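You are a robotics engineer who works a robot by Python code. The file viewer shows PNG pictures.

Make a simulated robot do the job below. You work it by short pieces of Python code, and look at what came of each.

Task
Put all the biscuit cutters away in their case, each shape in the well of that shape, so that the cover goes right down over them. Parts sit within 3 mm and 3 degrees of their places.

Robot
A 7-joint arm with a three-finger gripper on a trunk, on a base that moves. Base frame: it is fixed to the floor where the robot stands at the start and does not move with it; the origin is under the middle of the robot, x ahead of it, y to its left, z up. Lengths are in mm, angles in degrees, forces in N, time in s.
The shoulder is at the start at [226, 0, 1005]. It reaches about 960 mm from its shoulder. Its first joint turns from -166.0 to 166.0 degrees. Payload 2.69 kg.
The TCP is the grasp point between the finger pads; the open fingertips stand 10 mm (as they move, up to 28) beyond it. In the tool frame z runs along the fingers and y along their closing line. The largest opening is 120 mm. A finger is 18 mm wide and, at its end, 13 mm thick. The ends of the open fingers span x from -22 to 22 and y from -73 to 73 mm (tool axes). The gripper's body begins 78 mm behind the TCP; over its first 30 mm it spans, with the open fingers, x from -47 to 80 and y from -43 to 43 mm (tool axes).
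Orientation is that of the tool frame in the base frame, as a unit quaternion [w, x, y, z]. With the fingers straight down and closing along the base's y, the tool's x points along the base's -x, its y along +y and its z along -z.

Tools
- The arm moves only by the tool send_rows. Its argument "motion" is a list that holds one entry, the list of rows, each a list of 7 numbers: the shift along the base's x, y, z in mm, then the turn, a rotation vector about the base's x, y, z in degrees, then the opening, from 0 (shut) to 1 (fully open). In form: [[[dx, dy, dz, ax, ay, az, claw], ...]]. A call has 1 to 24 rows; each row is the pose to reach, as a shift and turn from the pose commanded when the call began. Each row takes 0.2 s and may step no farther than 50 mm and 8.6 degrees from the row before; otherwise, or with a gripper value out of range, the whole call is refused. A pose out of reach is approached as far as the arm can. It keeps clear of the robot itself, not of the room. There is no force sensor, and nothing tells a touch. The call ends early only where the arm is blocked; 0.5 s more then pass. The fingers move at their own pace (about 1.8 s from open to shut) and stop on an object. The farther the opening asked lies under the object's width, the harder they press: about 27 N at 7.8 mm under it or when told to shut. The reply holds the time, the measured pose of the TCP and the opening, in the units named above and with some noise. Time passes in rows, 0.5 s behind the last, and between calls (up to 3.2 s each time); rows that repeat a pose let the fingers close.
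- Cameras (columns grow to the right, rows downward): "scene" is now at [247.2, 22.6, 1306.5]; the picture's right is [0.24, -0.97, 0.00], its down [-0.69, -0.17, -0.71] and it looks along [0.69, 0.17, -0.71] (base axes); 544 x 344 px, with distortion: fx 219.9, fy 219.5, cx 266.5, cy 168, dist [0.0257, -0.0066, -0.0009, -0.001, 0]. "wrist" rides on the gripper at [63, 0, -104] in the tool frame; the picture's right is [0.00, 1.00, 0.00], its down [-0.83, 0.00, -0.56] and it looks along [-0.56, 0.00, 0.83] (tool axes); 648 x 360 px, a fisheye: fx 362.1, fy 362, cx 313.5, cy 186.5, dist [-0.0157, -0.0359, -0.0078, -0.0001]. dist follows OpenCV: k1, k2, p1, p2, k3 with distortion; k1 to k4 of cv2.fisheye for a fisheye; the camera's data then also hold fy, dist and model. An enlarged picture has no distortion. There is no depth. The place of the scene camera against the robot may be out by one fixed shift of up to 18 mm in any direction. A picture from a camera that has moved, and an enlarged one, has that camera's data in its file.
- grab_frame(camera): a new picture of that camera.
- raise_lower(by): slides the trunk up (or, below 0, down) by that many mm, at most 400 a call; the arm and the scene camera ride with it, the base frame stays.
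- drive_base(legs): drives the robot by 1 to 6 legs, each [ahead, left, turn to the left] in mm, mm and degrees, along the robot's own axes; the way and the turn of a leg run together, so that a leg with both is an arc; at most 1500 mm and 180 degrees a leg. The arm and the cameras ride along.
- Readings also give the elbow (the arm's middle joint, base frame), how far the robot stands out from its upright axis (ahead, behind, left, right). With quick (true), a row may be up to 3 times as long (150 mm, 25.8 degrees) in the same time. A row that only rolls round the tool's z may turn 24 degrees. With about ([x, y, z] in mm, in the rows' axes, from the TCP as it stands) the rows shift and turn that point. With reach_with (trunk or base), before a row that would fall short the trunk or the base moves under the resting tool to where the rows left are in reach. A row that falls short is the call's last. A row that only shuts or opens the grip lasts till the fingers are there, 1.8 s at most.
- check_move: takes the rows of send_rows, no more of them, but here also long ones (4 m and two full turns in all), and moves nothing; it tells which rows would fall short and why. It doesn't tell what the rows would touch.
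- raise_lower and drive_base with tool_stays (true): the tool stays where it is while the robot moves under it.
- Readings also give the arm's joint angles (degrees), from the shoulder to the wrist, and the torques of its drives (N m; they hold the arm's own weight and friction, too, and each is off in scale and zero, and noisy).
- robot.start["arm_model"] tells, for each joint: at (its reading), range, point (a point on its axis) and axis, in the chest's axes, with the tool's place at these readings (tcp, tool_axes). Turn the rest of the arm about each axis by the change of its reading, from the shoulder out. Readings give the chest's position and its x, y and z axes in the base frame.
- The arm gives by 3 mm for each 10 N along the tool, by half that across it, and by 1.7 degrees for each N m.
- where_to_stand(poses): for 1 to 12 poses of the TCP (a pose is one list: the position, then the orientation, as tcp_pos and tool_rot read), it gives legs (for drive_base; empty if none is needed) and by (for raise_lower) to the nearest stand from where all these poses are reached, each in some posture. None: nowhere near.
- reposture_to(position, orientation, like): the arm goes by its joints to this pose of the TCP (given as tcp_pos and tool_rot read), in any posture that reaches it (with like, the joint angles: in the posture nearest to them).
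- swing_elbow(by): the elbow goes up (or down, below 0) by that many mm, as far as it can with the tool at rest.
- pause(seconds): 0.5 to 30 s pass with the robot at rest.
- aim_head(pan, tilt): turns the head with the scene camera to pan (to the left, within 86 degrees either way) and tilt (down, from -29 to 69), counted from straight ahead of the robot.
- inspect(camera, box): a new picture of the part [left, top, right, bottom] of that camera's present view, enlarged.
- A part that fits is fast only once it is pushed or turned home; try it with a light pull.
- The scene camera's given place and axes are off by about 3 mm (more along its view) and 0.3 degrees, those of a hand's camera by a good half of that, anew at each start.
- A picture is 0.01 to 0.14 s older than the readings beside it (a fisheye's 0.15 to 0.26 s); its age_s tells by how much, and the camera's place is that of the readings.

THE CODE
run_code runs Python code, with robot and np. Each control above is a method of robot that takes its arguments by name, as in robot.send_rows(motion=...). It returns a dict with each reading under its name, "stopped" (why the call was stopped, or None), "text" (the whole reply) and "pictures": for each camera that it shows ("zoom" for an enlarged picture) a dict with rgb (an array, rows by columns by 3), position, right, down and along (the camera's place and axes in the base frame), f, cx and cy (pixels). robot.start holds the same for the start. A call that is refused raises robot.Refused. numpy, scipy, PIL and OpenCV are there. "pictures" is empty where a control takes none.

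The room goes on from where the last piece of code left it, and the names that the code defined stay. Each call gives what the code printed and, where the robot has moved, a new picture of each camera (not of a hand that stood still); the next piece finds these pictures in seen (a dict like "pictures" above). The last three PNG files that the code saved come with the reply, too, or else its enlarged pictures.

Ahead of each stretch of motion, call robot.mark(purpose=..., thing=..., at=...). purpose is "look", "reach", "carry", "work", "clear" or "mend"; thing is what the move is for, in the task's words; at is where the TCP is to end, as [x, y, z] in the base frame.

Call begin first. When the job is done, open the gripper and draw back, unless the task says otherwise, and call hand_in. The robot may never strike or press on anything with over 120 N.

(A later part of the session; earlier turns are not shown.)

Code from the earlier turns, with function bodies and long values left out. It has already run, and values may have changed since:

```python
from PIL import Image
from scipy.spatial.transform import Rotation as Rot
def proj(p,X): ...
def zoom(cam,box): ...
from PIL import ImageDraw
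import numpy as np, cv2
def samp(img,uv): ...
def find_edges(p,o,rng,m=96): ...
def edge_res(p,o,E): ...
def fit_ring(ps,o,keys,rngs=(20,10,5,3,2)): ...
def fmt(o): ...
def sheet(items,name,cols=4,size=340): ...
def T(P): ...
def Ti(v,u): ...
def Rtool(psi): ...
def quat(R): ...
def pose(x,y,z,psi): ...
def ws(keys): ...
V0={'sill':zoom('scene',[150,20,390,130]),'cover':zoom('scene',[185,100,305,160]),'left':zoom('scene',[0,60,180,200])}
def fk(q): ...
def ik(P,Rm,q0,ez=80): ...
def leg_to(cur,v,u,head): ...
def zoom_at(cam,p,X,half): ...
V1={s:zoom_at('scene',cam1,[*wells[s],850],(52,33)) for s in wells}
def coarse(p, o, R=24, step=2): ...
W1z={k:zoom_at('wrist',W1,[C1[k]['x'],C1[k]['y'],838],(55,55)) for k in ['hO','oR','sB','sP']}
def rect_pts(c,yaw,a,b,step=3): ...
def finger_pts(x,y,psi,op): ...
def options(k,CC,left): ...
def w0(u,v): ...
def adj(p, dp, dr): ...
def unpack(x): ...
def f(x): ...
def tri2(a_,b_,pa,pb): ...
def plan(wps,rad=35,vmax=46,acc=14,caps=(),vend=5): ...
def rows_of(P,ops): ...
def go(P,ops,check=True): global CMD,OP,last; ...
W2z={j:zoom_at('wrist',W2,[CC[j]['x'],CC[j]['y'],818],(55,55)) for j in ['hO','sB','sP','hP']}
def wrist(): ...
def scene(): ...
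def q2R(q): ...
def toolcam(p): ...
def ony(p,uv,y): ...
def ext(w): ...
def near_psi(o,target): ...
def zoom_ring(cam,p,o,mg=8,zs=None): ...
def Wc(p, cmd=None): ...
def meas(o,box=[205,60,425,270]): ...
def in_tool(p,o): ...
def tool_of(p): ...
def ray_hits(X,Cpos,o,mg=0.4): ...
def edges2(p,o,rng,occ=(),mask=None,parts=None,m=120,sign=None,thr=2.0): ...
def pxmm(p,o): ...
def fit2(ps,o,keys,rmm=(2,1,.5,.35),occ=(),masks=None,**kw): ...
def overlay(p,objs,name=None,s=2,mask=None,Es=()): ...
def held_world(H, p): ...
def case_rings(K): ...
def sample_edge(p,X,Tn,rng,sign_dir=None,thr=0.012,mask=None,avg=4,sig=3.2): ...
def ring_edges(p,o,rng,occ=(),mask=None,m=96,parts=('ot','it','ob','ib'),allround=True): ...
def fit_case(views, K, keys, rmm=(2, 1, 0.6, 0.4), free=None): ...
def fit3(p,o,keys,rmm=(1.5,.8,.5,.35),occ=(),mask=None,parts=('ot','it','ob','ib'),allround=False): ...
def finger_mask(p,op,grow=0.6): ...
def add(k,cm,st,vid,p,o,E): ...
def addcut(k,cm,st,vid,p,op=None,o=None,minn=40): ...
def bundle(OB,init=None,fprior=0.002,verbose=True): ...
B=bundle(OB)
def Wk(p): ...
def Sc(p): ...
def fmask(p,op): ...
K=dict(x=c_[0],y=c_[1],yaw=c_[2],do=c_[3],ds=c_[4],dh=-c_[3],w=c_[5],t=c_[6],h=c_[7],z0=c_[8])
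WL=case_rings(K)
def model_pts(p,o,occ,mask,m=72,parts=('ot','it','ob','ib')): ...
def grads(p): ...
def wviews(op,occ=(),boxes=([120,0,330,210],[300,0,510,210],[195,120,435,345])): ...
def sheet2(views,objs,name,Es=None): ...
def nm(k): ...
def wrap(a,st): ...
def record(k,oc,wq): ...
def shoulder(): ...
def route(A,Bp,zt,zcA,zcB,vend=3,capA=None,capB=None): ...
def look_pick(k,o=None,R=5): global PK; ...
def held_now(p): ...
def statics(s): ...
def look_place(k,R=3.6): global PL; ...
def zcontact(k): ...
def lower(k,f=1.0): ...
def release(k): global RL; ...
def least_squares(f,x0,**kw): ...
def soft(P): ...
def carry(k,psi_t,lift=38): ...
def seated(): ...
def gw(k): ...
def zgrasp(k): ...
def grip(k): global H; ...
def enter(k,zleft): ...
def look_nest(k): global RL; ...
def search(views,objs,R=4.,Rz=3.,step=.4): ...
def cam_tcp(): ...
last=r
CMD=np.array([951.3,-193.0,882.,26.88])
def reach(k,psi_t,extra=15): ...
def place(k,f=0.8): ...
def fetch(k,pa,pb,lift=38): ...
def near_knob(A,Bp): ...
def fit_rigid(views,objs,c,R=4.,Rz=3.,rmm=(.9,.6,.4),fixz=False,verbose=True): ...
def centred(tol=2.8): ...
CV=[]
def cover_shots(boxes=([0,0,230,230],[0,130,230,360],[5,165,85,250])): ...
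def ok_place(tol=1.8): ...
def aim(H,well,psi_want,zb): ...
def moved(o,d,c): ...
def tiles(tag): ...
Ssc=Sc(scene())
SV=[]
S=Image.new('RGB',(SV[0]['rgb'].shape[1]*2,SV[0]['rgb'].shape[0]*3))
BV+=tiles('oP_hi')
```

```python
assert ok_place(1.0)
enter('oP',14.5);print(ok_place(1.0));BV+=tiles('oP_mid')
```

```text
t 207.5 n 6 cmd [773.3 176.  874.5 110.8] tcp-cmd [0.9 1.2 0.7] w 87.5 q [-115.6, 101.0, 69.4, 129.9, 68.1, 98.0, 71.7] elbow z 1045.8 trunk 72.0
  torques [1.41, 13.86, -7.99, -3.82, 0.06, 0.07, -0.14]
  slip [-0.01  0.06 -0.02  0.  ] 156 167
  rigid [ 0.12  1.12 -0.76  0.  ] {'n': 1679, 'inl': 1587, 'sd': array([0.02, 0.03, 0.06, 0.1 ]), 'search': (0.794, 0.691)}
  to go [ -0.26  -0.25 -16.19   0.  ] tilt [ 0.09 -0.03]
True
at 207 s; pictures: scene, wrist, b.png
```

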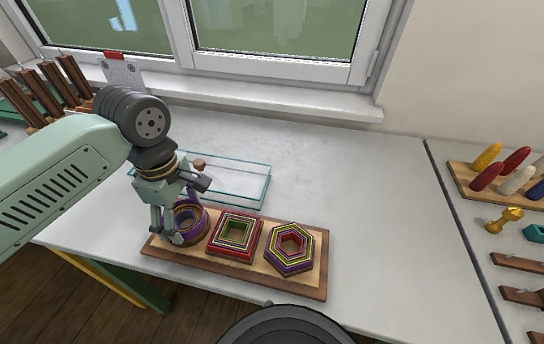

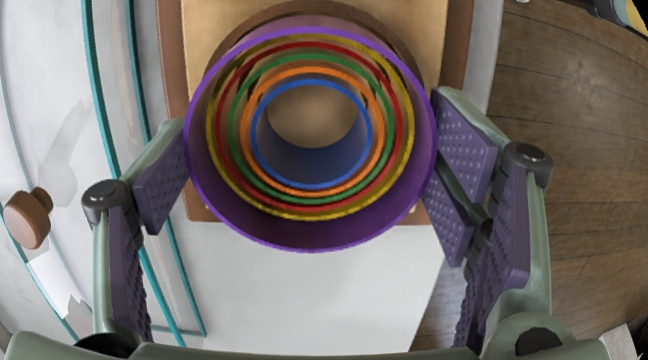

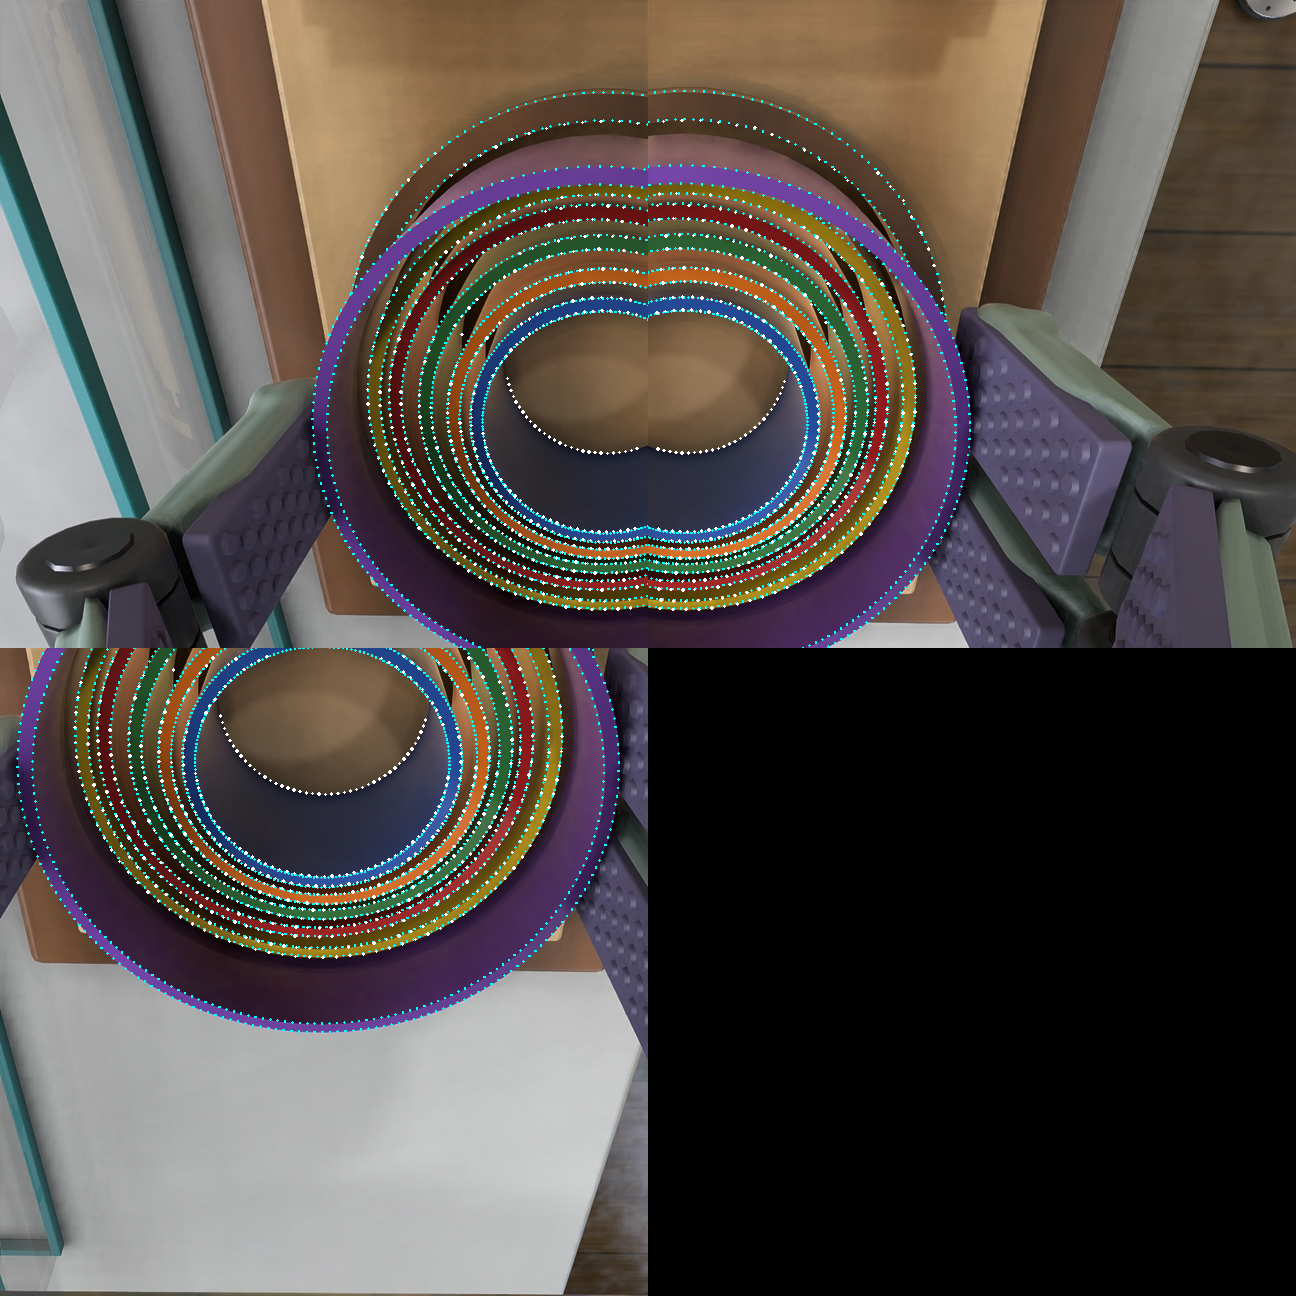

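```python
place('oP',0.8);print(RL);BV+=tiles('oP_low')
```

```text
t 208.3 n 2 cmd [773.1 175.8 859.9 110.8] tcp-cmd [ 0.9  1.  -0.3] w 87.5 q [-115.9, 99.9, 71.2, 131.1, 70.0, 97.0, 71.5] elbow z 1037.0 trunk 72.0
t 208.8 n 1 cmd [773.1 175.8 859.9 110.8] tcp-cmd [ 1.3  1.1 -0.6] w 93.8 q [-115.8, 99.9, 71.3, 131.1, 70.1, 97.0, 71.4] elbow z 1038.5 trunk 72.0
  rigid [0.62 1.58 1.18 0.  ] {'n': 2634, 'inl': 2507, 'sd': array([0.02, 0.02, 0.04, 0.1 ]), 'search': (0.814, 0.67)}
  rigid [ 0.05 -0.04  0.08  0.  ] {'n': 304, 'inl': 299, 'sd': array([0.04, 0.04, 0.06, 0.1 ]), 'search': (0.867, 0.691)}
oP placed: off (-0.02,-0.15) dz 0.28 yaw 0.00
{'dz': 0.2798877338003649, 'off': np.float64(0.14725908573907784), 'q': {'n': 2634, 'inl': 2507, 'sd': array([0.02, 0.02, 0.04, 0.1 ]), 'search': (0.814, 0.67)}}
at 209 s; pictures: scene, wrist, b.png, c.png
```

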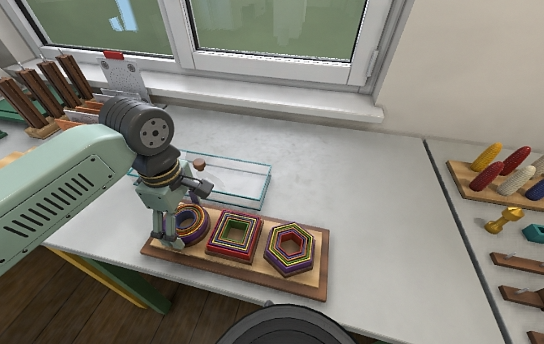

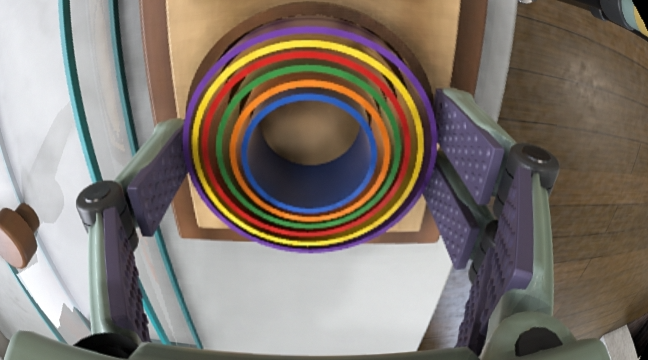

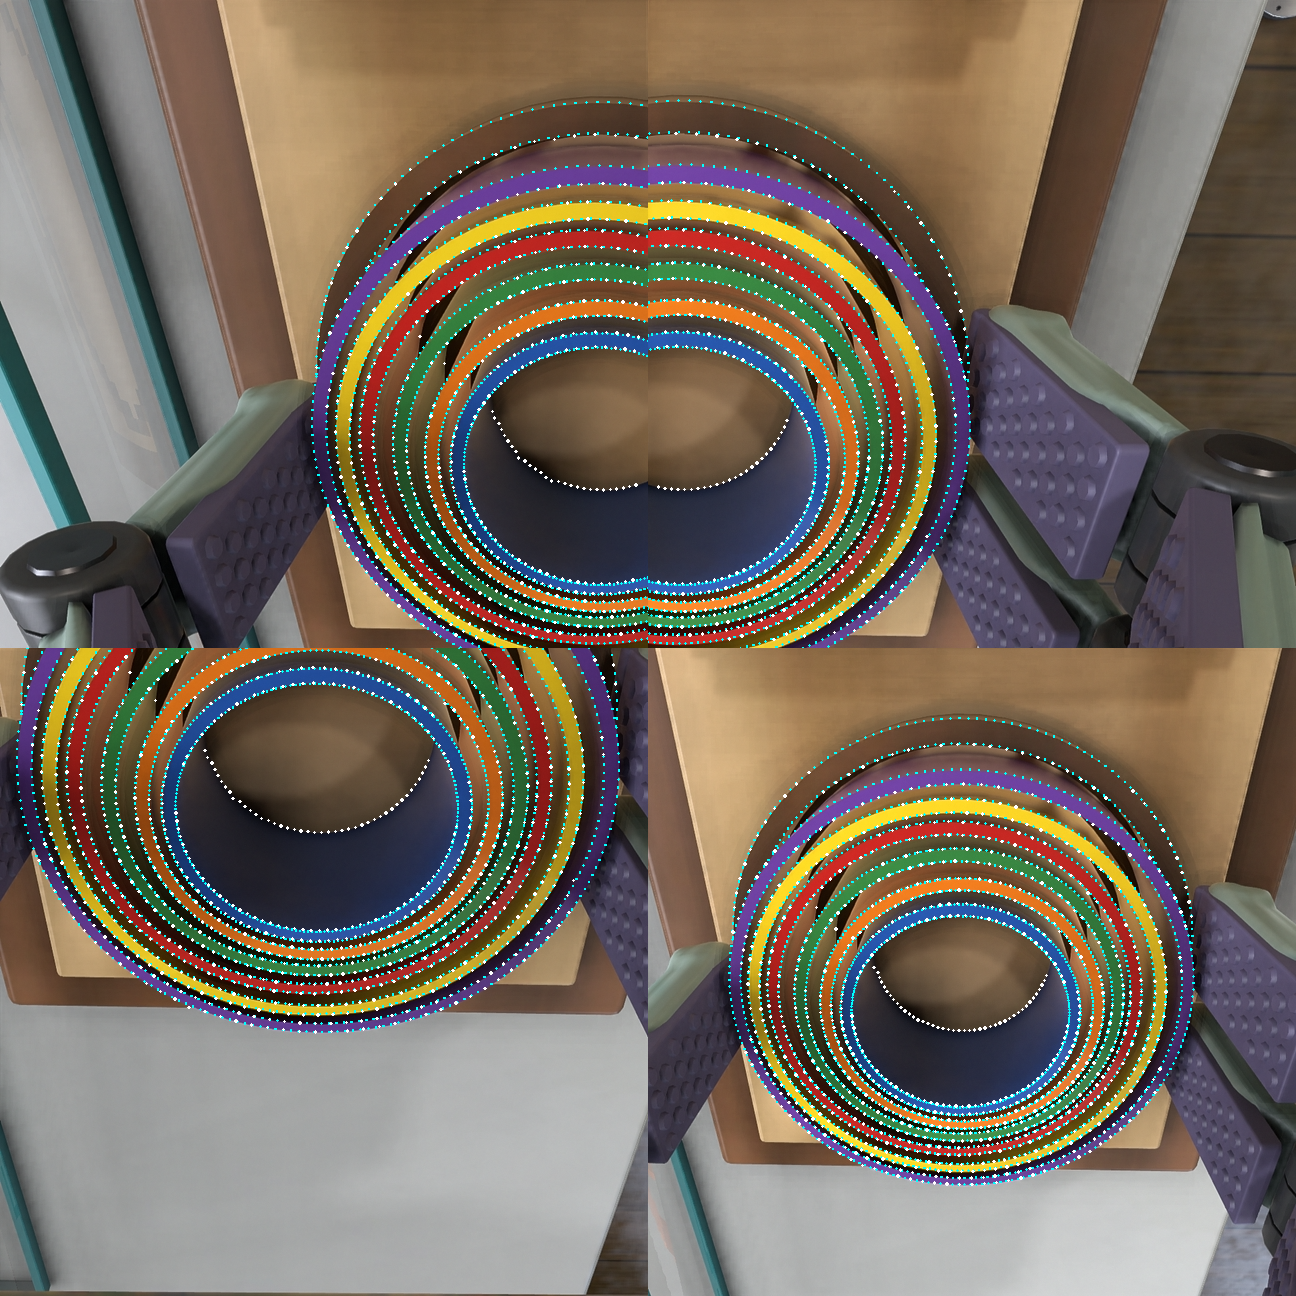

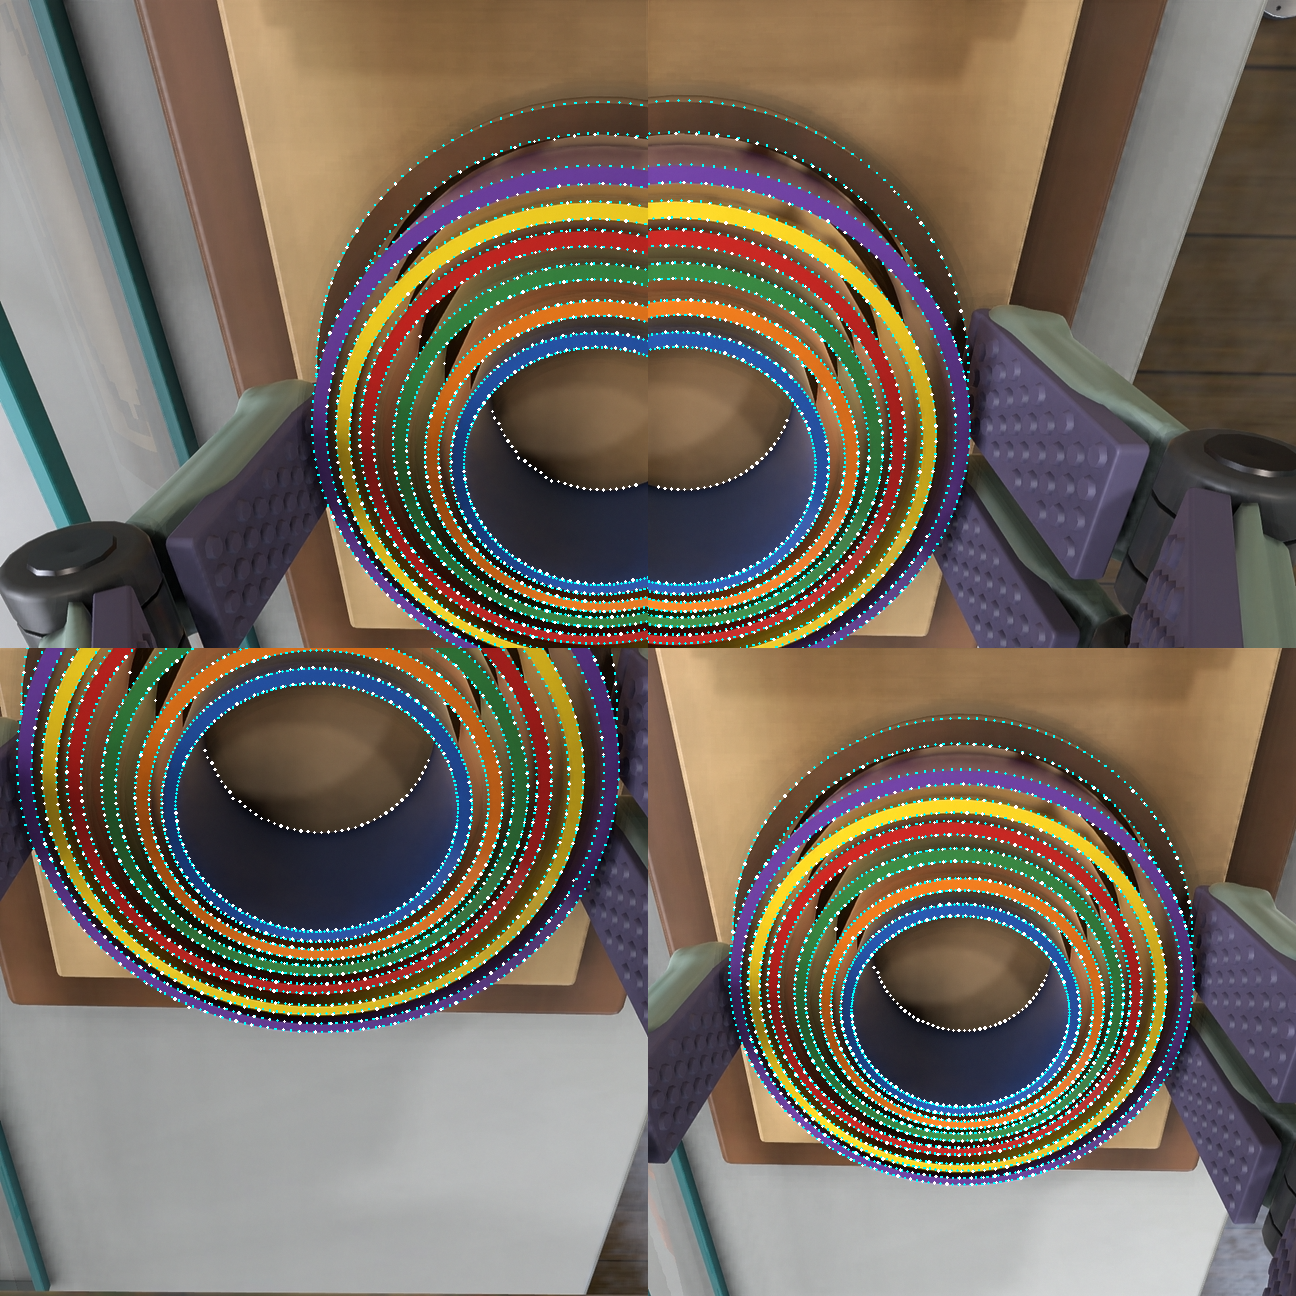

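```python
Ssc=Sc(scene());SV2=[]
for X in ([855,-41,835],[814,68,835],[908,269,860],[965,115,825]):
    SV2.append(Sc(zoom_at('scene',Ssc,X,(50,32))))
S=Image.new('RGB',(SV2[0]['rgb'].shape[1]*2,SV2[0]['rgb'].shape[0]*2))
for j,p in enumerate(SV2): S.paste(Image.fromarray(p['rgb']),(p['rgb'].shape[1]*(j%2),p['rgb'].shape[0]*(j//2)))
S.save('d.png')
def desc(x):
    if isinstance(x,dict) and 'rgb' in x: return ('pic',x['rgb'].shape,np.round(x['position']),'raw' in x)
    if isinstance(x,dict): return {k:desc(v) for k,v in x.items() if k in('cover','case','sP','hP')}
    if isinstance(x,(list,tuple)): return [desc(v) for v in x]
    return type(x)
for n in ('V0','V1','W1z','W2z'): print(n,list(globals()[n].keys()),desc(globals()[n]))
print(B);print(K);print(WL)
```

```text
V0 ['sill', 'cover', 'left', 'o', 's', 'h'] {'cover': ('pic', (346, 544, 3), array([ 247.,   23., 1306.]), False)}
V1 ['o', 's', 'h', 'cover', 'sill'] {'cover': ('pic', (346, 544, 3), array([ 533.,    6., 1306.]), False)}
W1z ['hO', 'oR', 'sB', 'sP', 'case'] {'sP': ('pic', (648, 648, 3), array([ 576.,  249., 1128.]), False), 'case': ('pic', (648, 648, 3), array([ 576.,  249., 1128.]), False)}
W2z ['hO', 'sB', 'sP', 'hP', 'case'] {'sP': ('pic', (648, 648, 3), array([ 617.,  308., 1128.]), False), 'hP': ('pic', (648, 648, 3), array([ 617.,  308., 1128.]), False), 'case': ('pic', (648, 648, 3), array([ 617.,  308., 1128.]), False)}
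{'sp': array([ 4.38876818,  1.94983574, -8.19338411]), 'sr': array([0.11426374, 0.15307375, 0.31549092]), 'wp': array([0.73318235, 1.53113359, 4.41779105]), 'wr': array([ 0.15239732, -0.04649823, -0.21233209]), 'fs': array([-0.00257735, -0.00100241]), 'z0': array([800.06334491]), 'h': array([31.19898745]), 't': array([2.28850567]), 'case': array([814.80756484,  67.49226483,  20.44872995, 116.15756536,
         1.98752002,  99.28726915,   3.98182405,  11.89830009,
       823.30879633]), 'st0': array([ 1.41998357, -1.78187939,  0.0952261 ]), 'st1': array([-0.277984  ,  0.39443581,  0.04067485]), 'vS0': array([ 0.91535495, -0.42524318,  0.38772158, -0.01739131,  0.06911136,
        0.03659413]), 'vS1': array([-0.30281162,  0.22636575, -0.11832706,  0.00537455, -0.00714419,
       -0.00638935]), 'vS2': array([-0.60859344,  0.20063228, -0.27676857,  0.01350919, -0.05996784,
       -0.02608408]), 'vW0': array([ 0.71383212, -0.45948188, -0.64831987,  0.03315483,  0.10131643,
        0.06245253]), 'vW1': array([-0.22618817,  0.16263386,  0.30667379,  0.01688875,  0.01077672,
       -0.02016024]), 'vW10': array([ 0.05353157, -0.09928981,  0.17159802, -0.01622937, -0.08039162,
       -0.07736894]), 'vW2': array([-0.51182109,  0.43208169,  0.25178638, -0.03120652, -0.02631519,
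        0.0314587 ]), 'vW8': array([-2.71415210e-05,  2.53014785e-02, -3.75604210e-02,  3.48819780e-03,
       -7.24626763e-03, -4.87534333e-03]), 'hP': array([1081.09679603,  463.33070279,   42.54105235,   88.13690251]), 'hG': array([1150.81735356,  354.71512837,    4.31256658,   71.21241068]), 'hY': array([1188.2329308 ,  134.59383394,   28.02940614,   79.00917388]), 'hB': array([1020.62938833,   31.13743898,   18.9679998 ,   54.73254117]), 'hR': array([1171.53682576, -284.06598935,  -14.70274084,   46.82785787]), 'hO': array([700.68971057, 328.12330164,  -5.00276822,  63.26546479]), 'sO': array([1202.81811317,  262.35863337,  -29.89140342,   53.23368136]), 'sP': array([1060.52565972,  244.11179583,   21.53530363,   80.19349693]), 'sY': array([1266.71114717,  -43.4444395 ,   28.29435854,   71.46609088]), 'sR': array([1033.31684298, -110.39329911,   13.06983611,   88.38158347]), 'sG': array([ 952.36520392, -193.83779547,   26.79306233,   46.34870413]), 'oY': array([ 1.34559570e+03, -1.52929986e+02,  4.18620818e-02,  7.94805732e+01]), 'oO': array([ 1.16717233e+03, -7.82259418e+01,  1.89715963e-02,  5.46664884e+01]), 'oP': array([ 1.19465497e+03, -2.00738764e+02, -8.31371790e-02,  8.82983338e+01]), 'oB': array([ 1.04292851e+03, -2.95542698e+02,  2.47851548e-02,  4.62480771e+01]), 'oG': array([ 9.27485199e+02, -2.90452645e+02,  6.80733592e-03,  6.30941973e+01]), 'oR': array([ 6.74457646e+02,  4.67825982e+02, -2.31243489e-02,  7.16406983e+01]), 'sB': array([841.86821202, 525.18120045,   5.24980555,  63.25622853])}
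{'x': np.float64(814.8075648422033), 'y': np.float64(67.49226483401526), 'yaw': np.float64(20.448729954223257), 'do': np.float64(116.15756536423001), 'ds': np.float64(1.987520016671321), 'dh': np.float64(-116.15756536423001), 'w': np.float64(99.28726915222155), 't': np.float64(3.9818240503668743), 'h': np.float64(11.898300093757976), 'z0': np.float64(823.3087963301105)}
{'o': {'shape': 'o', 'x': np.float64(774.225703357177), 'y': np.float64(176.33018336315433), 'yaw': np.float64(20.448729954223257), 'w': np.float64(99.28726915222155), 't': np.float64(3.9818240503668743), 'z0': np.float64(823.3087963301105), 'h': np.float64(11.898300093757976), 'parts': ('ot', 'it', 'ob')}, 's': {'shape': 's', 'x': np.float64(814.1131868069685), 'y': np.float64(69.35454165577207), 'yaw': np.float64(20.448729954223257), 'w': np.float64(99.28726915222155), 't': np.float64(3.9818240503668743), 'z0': np.float64(823.3087963301105), 'h': np.float64(11.898300093757976), 'parts': ('ot', 'it', 'ob')}, 'h': {'shape': 'h', 'x': np.float64(855.3894263272296), 'y': np.float64(-41.3456536951238), 'yaw': np.float64(50.44872995422325), 'w': np.float64(99.28726915222155), 't': np.float64(3.9818240503668743), 'z0': np.float64(823.3087963301105), 'h': np.float64(11.898300093757976), 'parts': ('ot', 'it', 'ob')}}
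at 209 s; pictures: d.png
```

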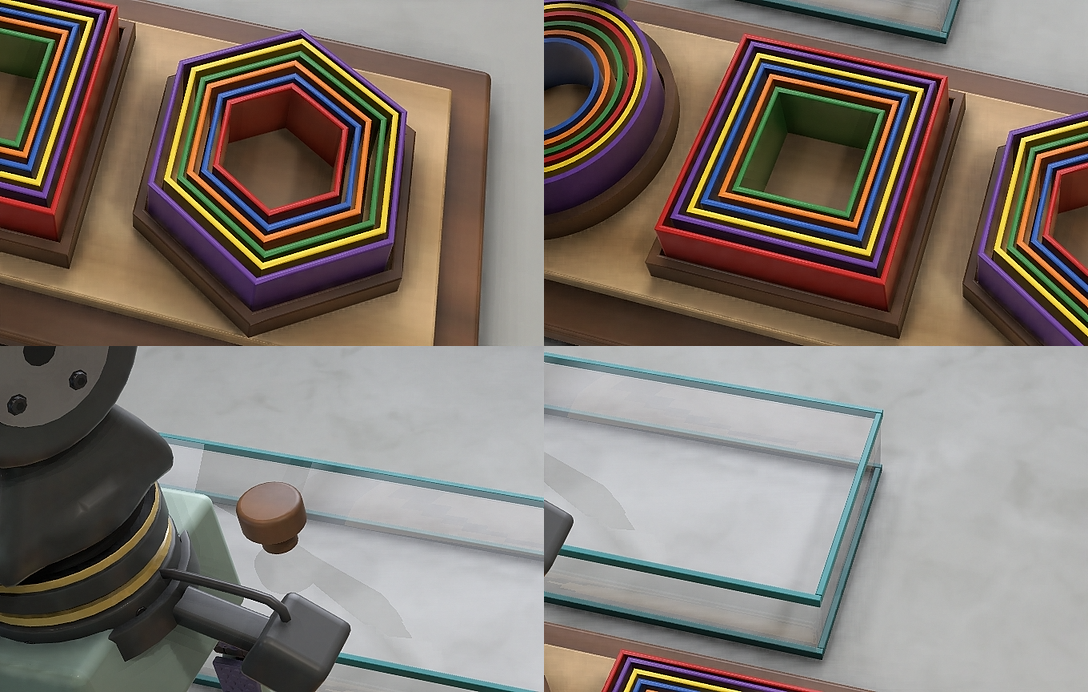

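```python
def Rz(a): a=np.radians(a);return np.array([[np.cos(a),-np.sin(a),0],[np.sin(a),np.cos(a),0],[0,0,1]])
# cover: local x = depth (width W), local y = length L, z up from its foot
COV=dict(x=908.,y=269.4,z=800.06,yaw=20.75,L=368.,W=130.,H=44.,b=3.,rx=0.,ry=0.)
def cov_R(c): return Rz(c['yaw'])@Rot.from_rotvec(np.radians([c.get('rx',0),c.get('ry',0),0])).as_matrix()
def cov_w(c,X): return np.atleast_2d(X)@cov_R(c).T+[c['x'],c['y'],c['z']]
def bars(c):
    out=[];b=c['b'];w=c['W']/2-b/2;l=c['L']/2-b/2
    for lv,z in(('t',c['H']-b/2),('b',b/2)):
        for nm_,A,Bb,n in(('near',[-w,-l],[-w,l],[1,0]),('far',[w,-l],[w,l],[1,0]),('right',[-w,-l],[w,-l],[0,1]),('left',[-w,l],[w,l],[0,1])):
            out.append((lv+nm_,np.r_[A,z],np.r_[Bb,z],np.r_[n,0.]))
    return out
def draw_segs(p,segs,s=1,col=(255,0,0),im=None,step=3.):
    im=im or Image.fromarray(p['rgb']).resize((int(p['rgb'].shape[1]*s),int(p['rgb'].shape[0]*s)),Image.LANCZOS);d=ImageDraw.Draw(im)
    for A,Bb in segs:
        X=A+(Bb-A)*np.linspace(0,1,max(2,int(np.linalg.norm(Bb-A)/step)))[:,None];X=X[(X-p['position'])@p['along']>15]
        if len(X):
            for u,v in (proj(p,X)+.5)*s-.5:
                if abs(u)<5000 and abs(v)<5000: d.ellipse((u-.8,v-.8,u+.8,v+.8),fill=col)
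    return im
def cov_segs(c): return [(cov_w(c,A)[0],cov_w(c,Bb)[0]) for _,A,Bb,n in bars(c)]
BRD=dict(x=K['x'],y=K['y'],yaw=K['yaw'],L=355.,W=117.,z=823.3,L2=383.,W2=145.,z2=815.)
def rect(c,L,W,z): return np.array([[-W/2,-L/2,0],[W/2,-L/2,0],[W/2,L/2,0],[-W/2,L/2,0]])@Rz(c['yaw']).T+[c['x'],c['y'],z]
def brd_segs(c):
    out=[]
    for r_ in(rect(c,c['L'],c['W'],c['z']),rect(c,c['L2'],c['W2'],c['z2'])): out+=[(r_[i],r_[(i+1)%4]) for i in range(4)]
    return out
def grid(ims,name,nc=2):
    w=max(i.width for i in ims);h_=max(i.height for i in ims);S=Image.new('RGB',(w*nc,h_*((len(ims)+nc-1)//nc)))
    for j,i in enumerate(ims): S.paste(i,(w*(j%nc),h_*(j//nc)))
    S.save(name)
def both(p,s=1): return draw_segs(p,brd_segs(BRD),s,(0,255,255),draw_segs(p,cov_segs(COV),s))
grid([both(p,1.3) for p in (SV[0],SV2[0],SV[4],SV2[3],Sc(V0['cover']),Sc(V1['cover']))],'a.png')
grid([both(p) for p in (Wk(W1z['case']),Wk(W2z['case']),Wk(W2z['sP']),Wk(W1z['sP']))],'b.png')
print([(i,b[3]) for i,b in enumerate(BV)][::6])
grid([both(BV[i][0]) for i in (6,7,9,21)],'c.png')
```

```text
[(0, 'oY'), (6, 'oP_hi'), (12, 'oP_mid'), (18, 'oP_low')]
at 209 s; pictures: a.png, b.png, c.png
```

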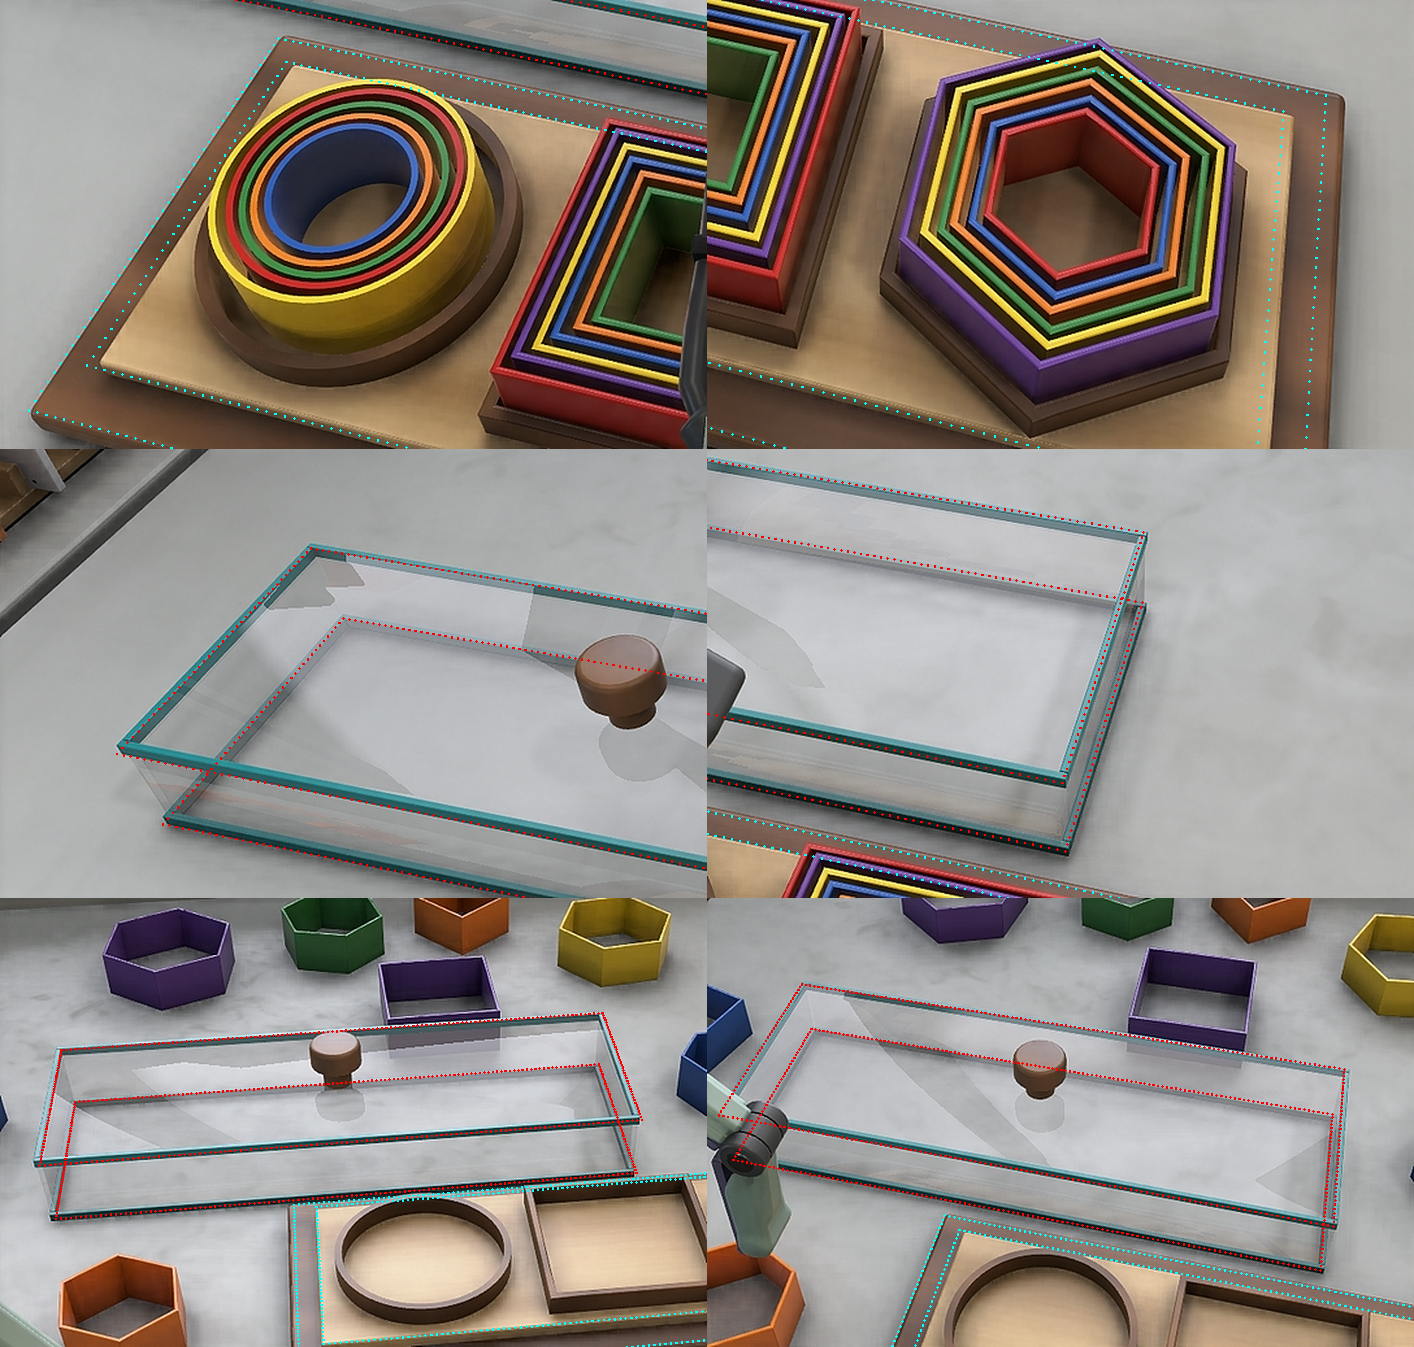

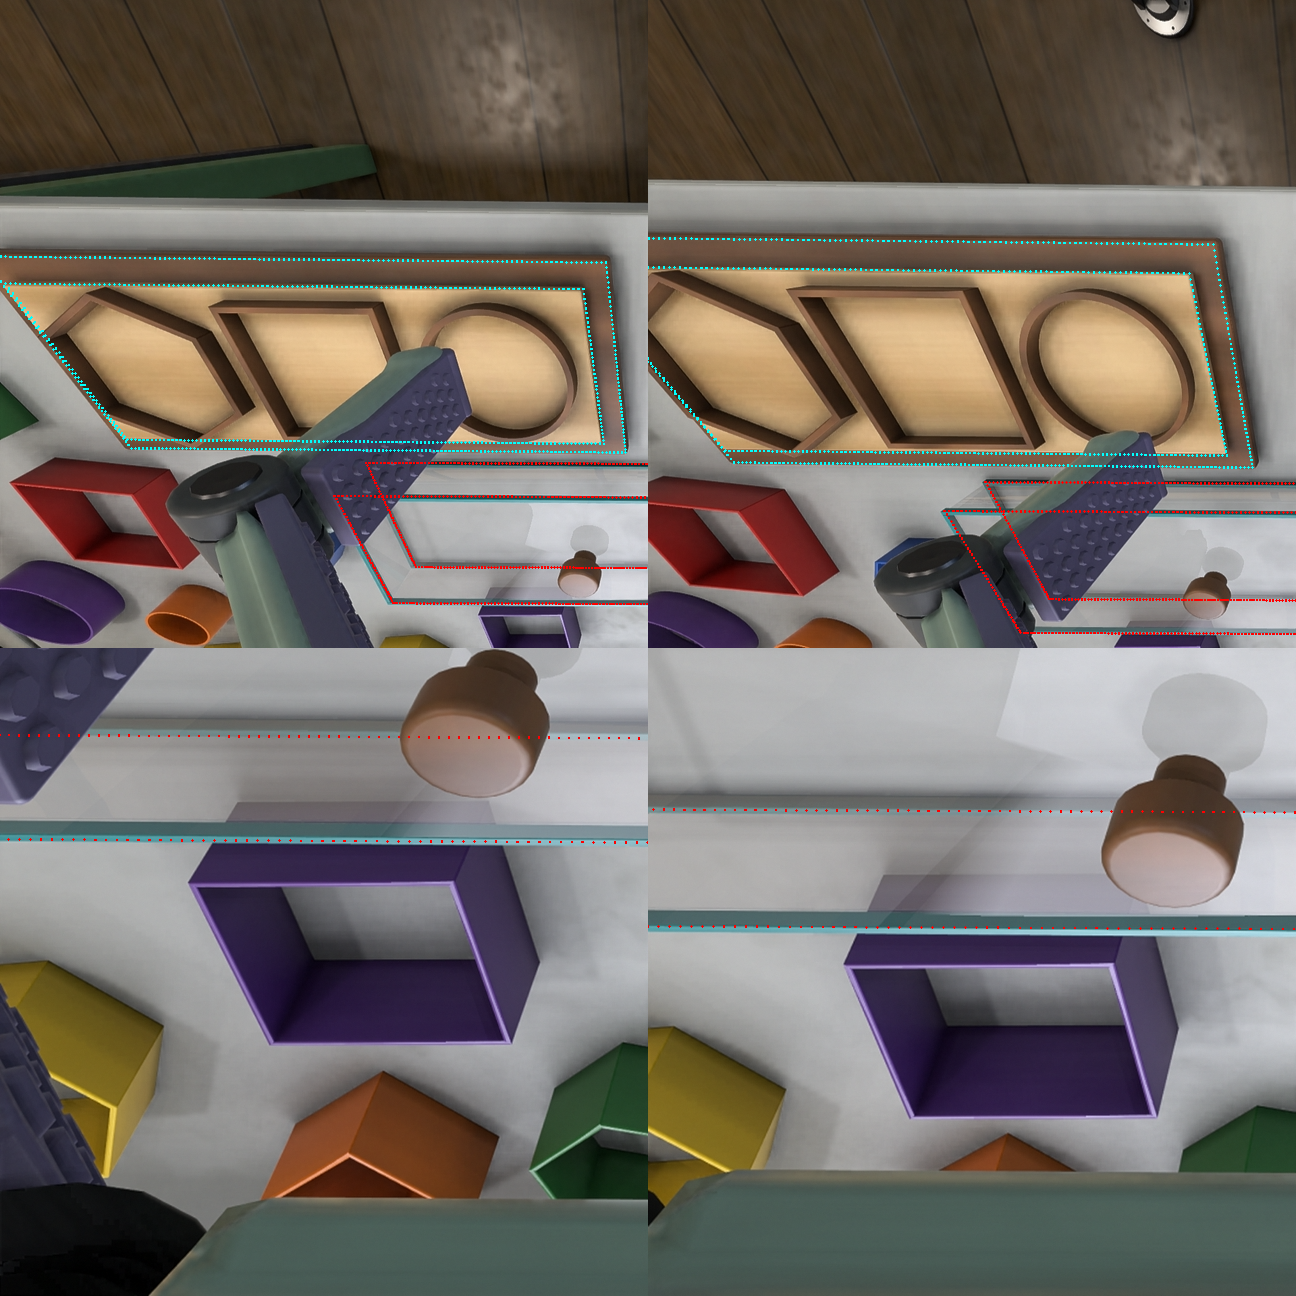

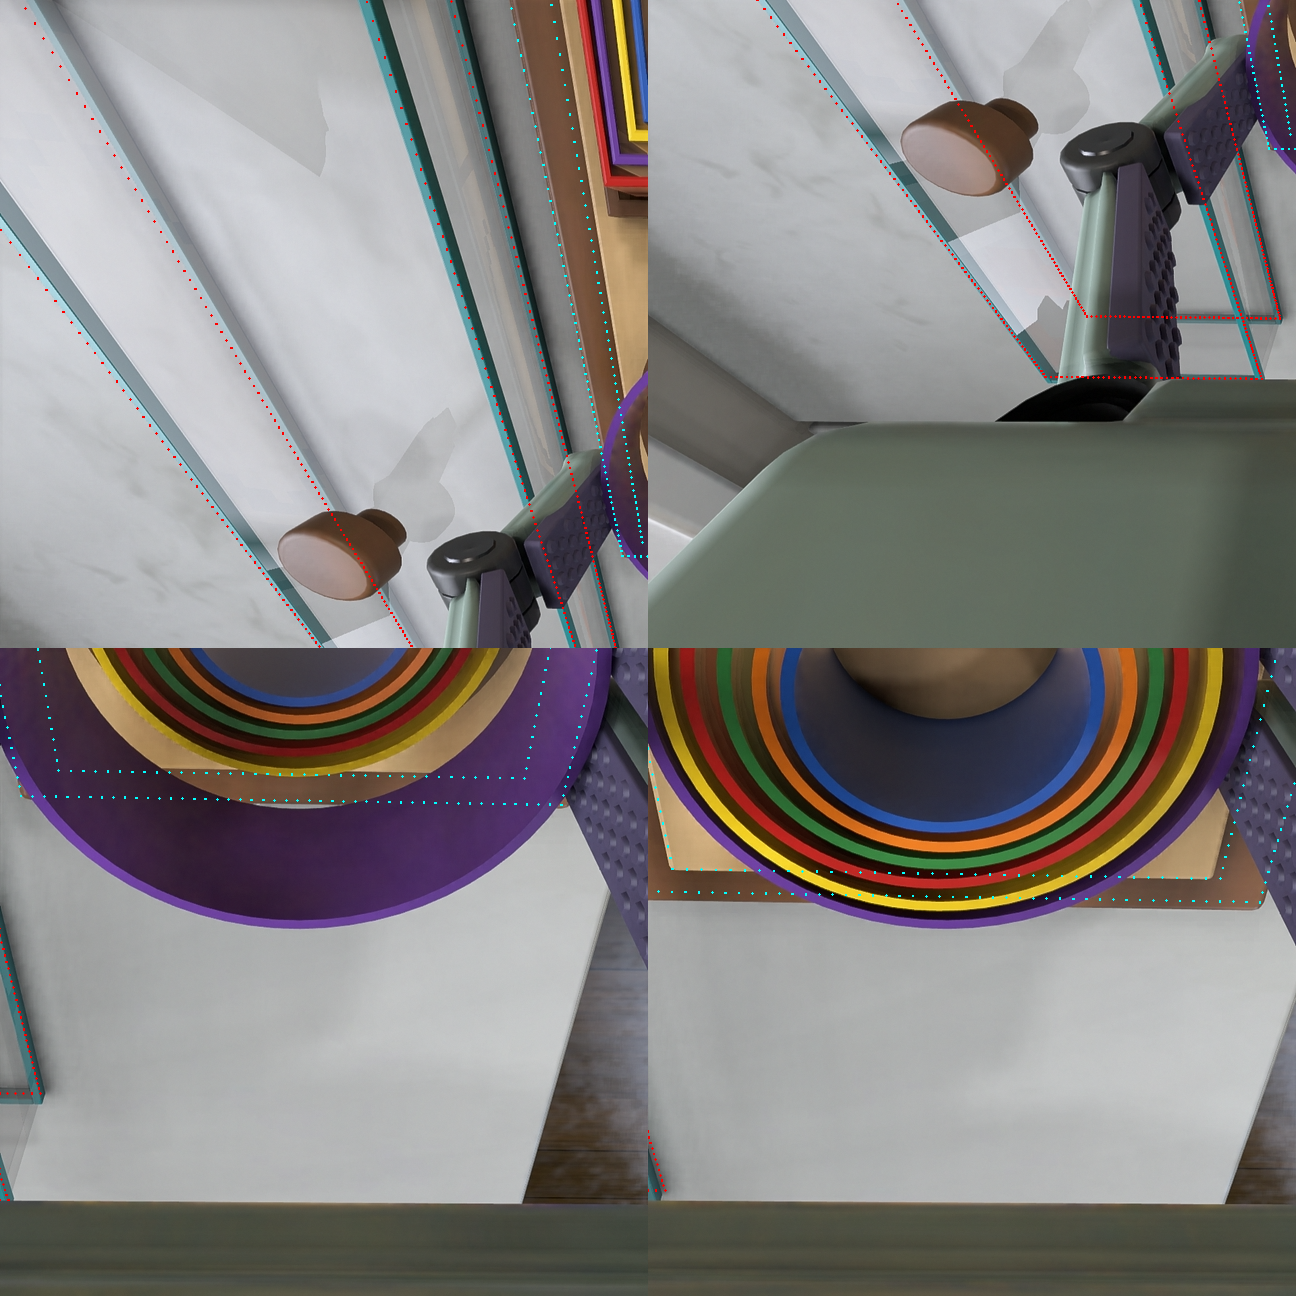

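```python
def teal(p):
    if '_tl' not in p:
        f=p['rgb'].astype(np.float32);p['_tl']=np.minimum(f[...,1],f[...,2])-f[...,0]
    return p['_tl']
def bars(c):
    out=[];b=c['b'];w=c['W']/2-b/2;l=c['L']/2-b/2
    for lv,z,bh in(('t',c['H']-c['bt']/2,c['bt']),('b',c['bb']/2,c['bb'])):
        for nm_,A,Bb,n in(('near',[-w,-l],[-w,l],[1,0]),('far',[w,-l],[w,l],[1,0]),('right',[-w,-l],[w,-l],[0,1]),('left',[-w,l],[w,l],[0,1])):
            out.append((lv+nm_,np.r_[A,z],np.r_[Bb,z],np.r_[n,0.],bh))
    return out
def cov_segs(c): return [(cov_w(c,A)[0],cov_w(c,Bb)[0]) for _,A,Bb,n,bh in bars(c)]
def bar_sil(p,c,bi,ts,nrm=None):
    _,A,Bb,n,bh=bars(c)[bi];X=A+(Bb-A)*ts[:,None];tn=(Bb-A)/np.linalg.norm(Bb-A);Xw=cov_w(c,X);uv=proj(p,Xw)
    if nrm is None:
        tt=proj(p,cov_w(c,X+tn*.1))-uv;tt/=np.linalg.norm(tt,axis=1)[:,None];nrm=np.c_[tt[:,1],-tt[:,0]]
    o=np.stack([((proj(p,cov_w(c,X+n*a*c['b']/2+[0,0,z*bh/2])))*nrm).sum(1) for a in(-1,1) for z in(-1,1)],1)
    return uv,nrm,o.min(1),o.max(1),Xw
def bar_meas(p,c,mg,mask=None,thr=14,step=3.):
    TL=teal(p);H_,W_=TL.shape;out=[]
    for bi,(nm_,A,Bb,n,bh) in enumerate(bars(c)):
        Ln=np.linalg.norm(Bb-A);ts=np.arange(7,Ln-7,step)/Ln;Xw=cov_w(c,A+(Bb-A)*ts[:,None]);cc=(Xw-p['position']);ts=ts[cc@p['along']>0.3*np.linalg.norm(cc,axis=1)]
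        if len(ts)==0: continue
        uv,nr,lo,hi,Xw=bar_sil(p,c,bi,ts);sc=p['f']/np.linalg.norm(Xw-p['position'],axis=1);R=[]
        for j in range(len(ts)):
            c0=uv[j]@nr[j];m=mg*sc[j]+3;s=np.arange(lo[j]-c0-m,hi[j]-c0+m,.25);G_=uv[j]+nr[j]*s[:,None]
            if G_[:,0].min()<3 or G_[:,1].min()<3 or G_[:,0].max()>W_-4 or G_[:,1].max()>H_-4: continue
            if mask is not None and mask[G_[:,1].astype(int),G_[:,0].astype(int)].any(): continue
            tg=np.array([-nr[j,1],nr[j,0]]);pr=np.mean([samp(TL,G_+tg*k) for k in(-2,-1,0,1,2)],0);i=pr.argmax()
            b0,b1=pr[:4].mean(),pr[-4:].mean()
            if pr[i]-max(b0,b1)<thr or abs(b0)>12 or abs(b1)>12: continue
            e=[]
            for sg,bg in((-1,b0),(1,b1)):
                k=i;t0=bg+max(6,0.22*(pr[i]-bg))
                while 0<k<len(s)-1 and pr[k]>t0: k+=sg
                inn=pr[min(k,k-sg*14):max(k,k-sg*14)+1] if 0<=k-sg*14<len(s) else pr[i:i+1];hv=(inn.max()+bg)/2
                while 0<k<len(s)-1 and pr[k]<hv: k-=sg
                if not 0<k<len(s)-1: break
                e.append(s[k]+sg*.25*np.clip((pr[k]-hv)/max(pr[k]-pr[k+sg],1e-6),0,1)+c0)
            if len(e)==2: R.append((ts[j],nr[j,0],nr[j,1],e[0],e[1],sc[j],pr[i]))
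        if len(R)>2: out.append((bi,np.array(R)))
    return out
def bar_res(p,c,M,wq=None):
    r=[]
    for bi,R in M:
        uv,nr,lo,hi,_=bar_sil(p,c,bi,R[:,0],R[:,1:3]);w=np.minimum(1,R[:,5]/2.5)*np.clip(R[:,6]/45,.3,1)
        r+=[(R[:,3]-lo)/R[:,5]*w,(R[:,4]-hi)/R[:,5]*w]
    return np.concatenate(r) if r else np.zeros(0)
def shifted(p,d):
    q=dict(p);q['position']=np.asarray(p['position'])+d[:3]
    if len(d)>3:
        Rr=Rot.from_rotvec(np.radians(d[3:6])).as_matrix()
        for k in('right','down','along'): q[k]=Rr@np.asarray(p[k])
    return q
COV.update(b=3.5,bt=4.,bb=4.,yaw=20.4)
VW=[(p,None,'S2a') for p in SV]+[(p,None,'S2a') for p in SV2]+[(Sc(V0['cover']),None,'S0'),(Sc(V1['cover']),None,'S1')]
VW+=[(Wk(W1z[k]),None,'W1') for k in('case','sP','hO','sB')]+[(Wk(W2z[k]),None,'W2') for k in('case','sP','hP','hO','sB')]
VW+=[(b[0],fmask(b[0],b[1]),b[3]) for i,b in enumerate(BV)]+[(c[0],fmask(c[0],c[1]),'cv%d'%(i//3)) for i,c in enumerate(CV)]
GR=sorted({v[2] for v in VW});OFF={g:np.zeros(6) for g in GR};KEYS=['x','y','yaw','L','W','H','b','bt','bb']
for mg in(4,2,1.5):
    Ms=[bar_meas(shifted(p,OFF[g]) if teal(p) is not None else 0,COV,mg,mk) for p,mk,g in VW]
    def f(x):
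        c=dict(COV,**dict(zip(KEYS,x)));o=x[len(KEYS):].reshape(-1,6)
        return np.concatenate([bar_res(shifted(p,o[GR.index(g)]),c,M) for (p,mk,g),M in zip(VW,Ms) if M]+[(o*[1,1,1,10,10,10]).ravel()*1.0])
    sol=least_squares(f,np.r_[[COV[k] for k in KEYS],np.concatenate([OFF[g] for g in GR])],loss='cauchy',f_scale=mg/5,max_nfev=12)
    COV.update(zip(KEYS,sol.x));OFF=dict(zip(GR,sol.x[len(KEYS):].reshape(-1,6)));print({k:round(COV[k],2) for k in KEYS},len(sol.fun),np.median(np.abs(sol.fun)))
for g in GR: print(g,OFF[g].round(2))
```

```text
{'x': np.float64(908.33), 'y': np.float64(269.78), 'yaw': np.float64(20.51), 'L': np.float64(368.37), 'W': np.float64(127.59), 'H': np.float64(43.72), 'b': np.float64(3.44), 'bt': np.float64(4.2), 'bb': np.float64(2.33)} 9344 0.20427531331553156
{'x': np.float64(908.11), 'y': np.float64(270.02), 'yaw': np.float64(20.46), 'L': np.float64(368.27), 'W': np.float64(126.63), 'H': np.float64(44.12), 'b': np.float64(3.03), 'bt': np.float64(4.67), 'bb': np.float64(2.74)} 10262 0.09221888944728904
{'x': np.float64(907.51), 'y': np.float64(269.81), 'yaw': np.float64(20.41), 'L': np.float64(367.4), 'W': np.float64(126.09), 'H': np.float64(45.29), 'b': np.float64(2.85), 'bt': np.float64(4.81), 'bb': np.float64(4.18)} 10402 0.06136227076805394
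S0 [ 0.21 -0.14 -0.01 -0.05 -0.02 -0.09]
S1 [-1.12  1.13  0.   -0.   -0.02  0.02]
S2a [-1.32 -0.04  0.81  0.01 -0.02  0.01]
W1 [-1.23  0.03 -0.23  0.15 -0.04  0.16]
W2 [-0.68 -0.08  0.1   0.11 -0.14 -0.01]
cv0 [ 0.13 -1.37 -0.35  0.02  0.01 -0.  ]
cv1 [ 0.01  0.25 -2.59  0.05 -0.05 -0.05]
cv2 [ 0.82 -1.18  2.42  0.   -0.11 -0.04]
oP_hi [ 0.93 -0.01  0.51 -0.04 -0.19 -0.07]
oP_low [-0.65 -0.01 -1.84 -0.04 -0.06 -0.01]
oP_mid [-0.14  0.01  0.09 -0.02 -0.1   0.02]
oY [ 0.73  0.14 -1.01  0.02 -0.06  0.03]
at 209 s; pictures: none, as the robot has not moved
```

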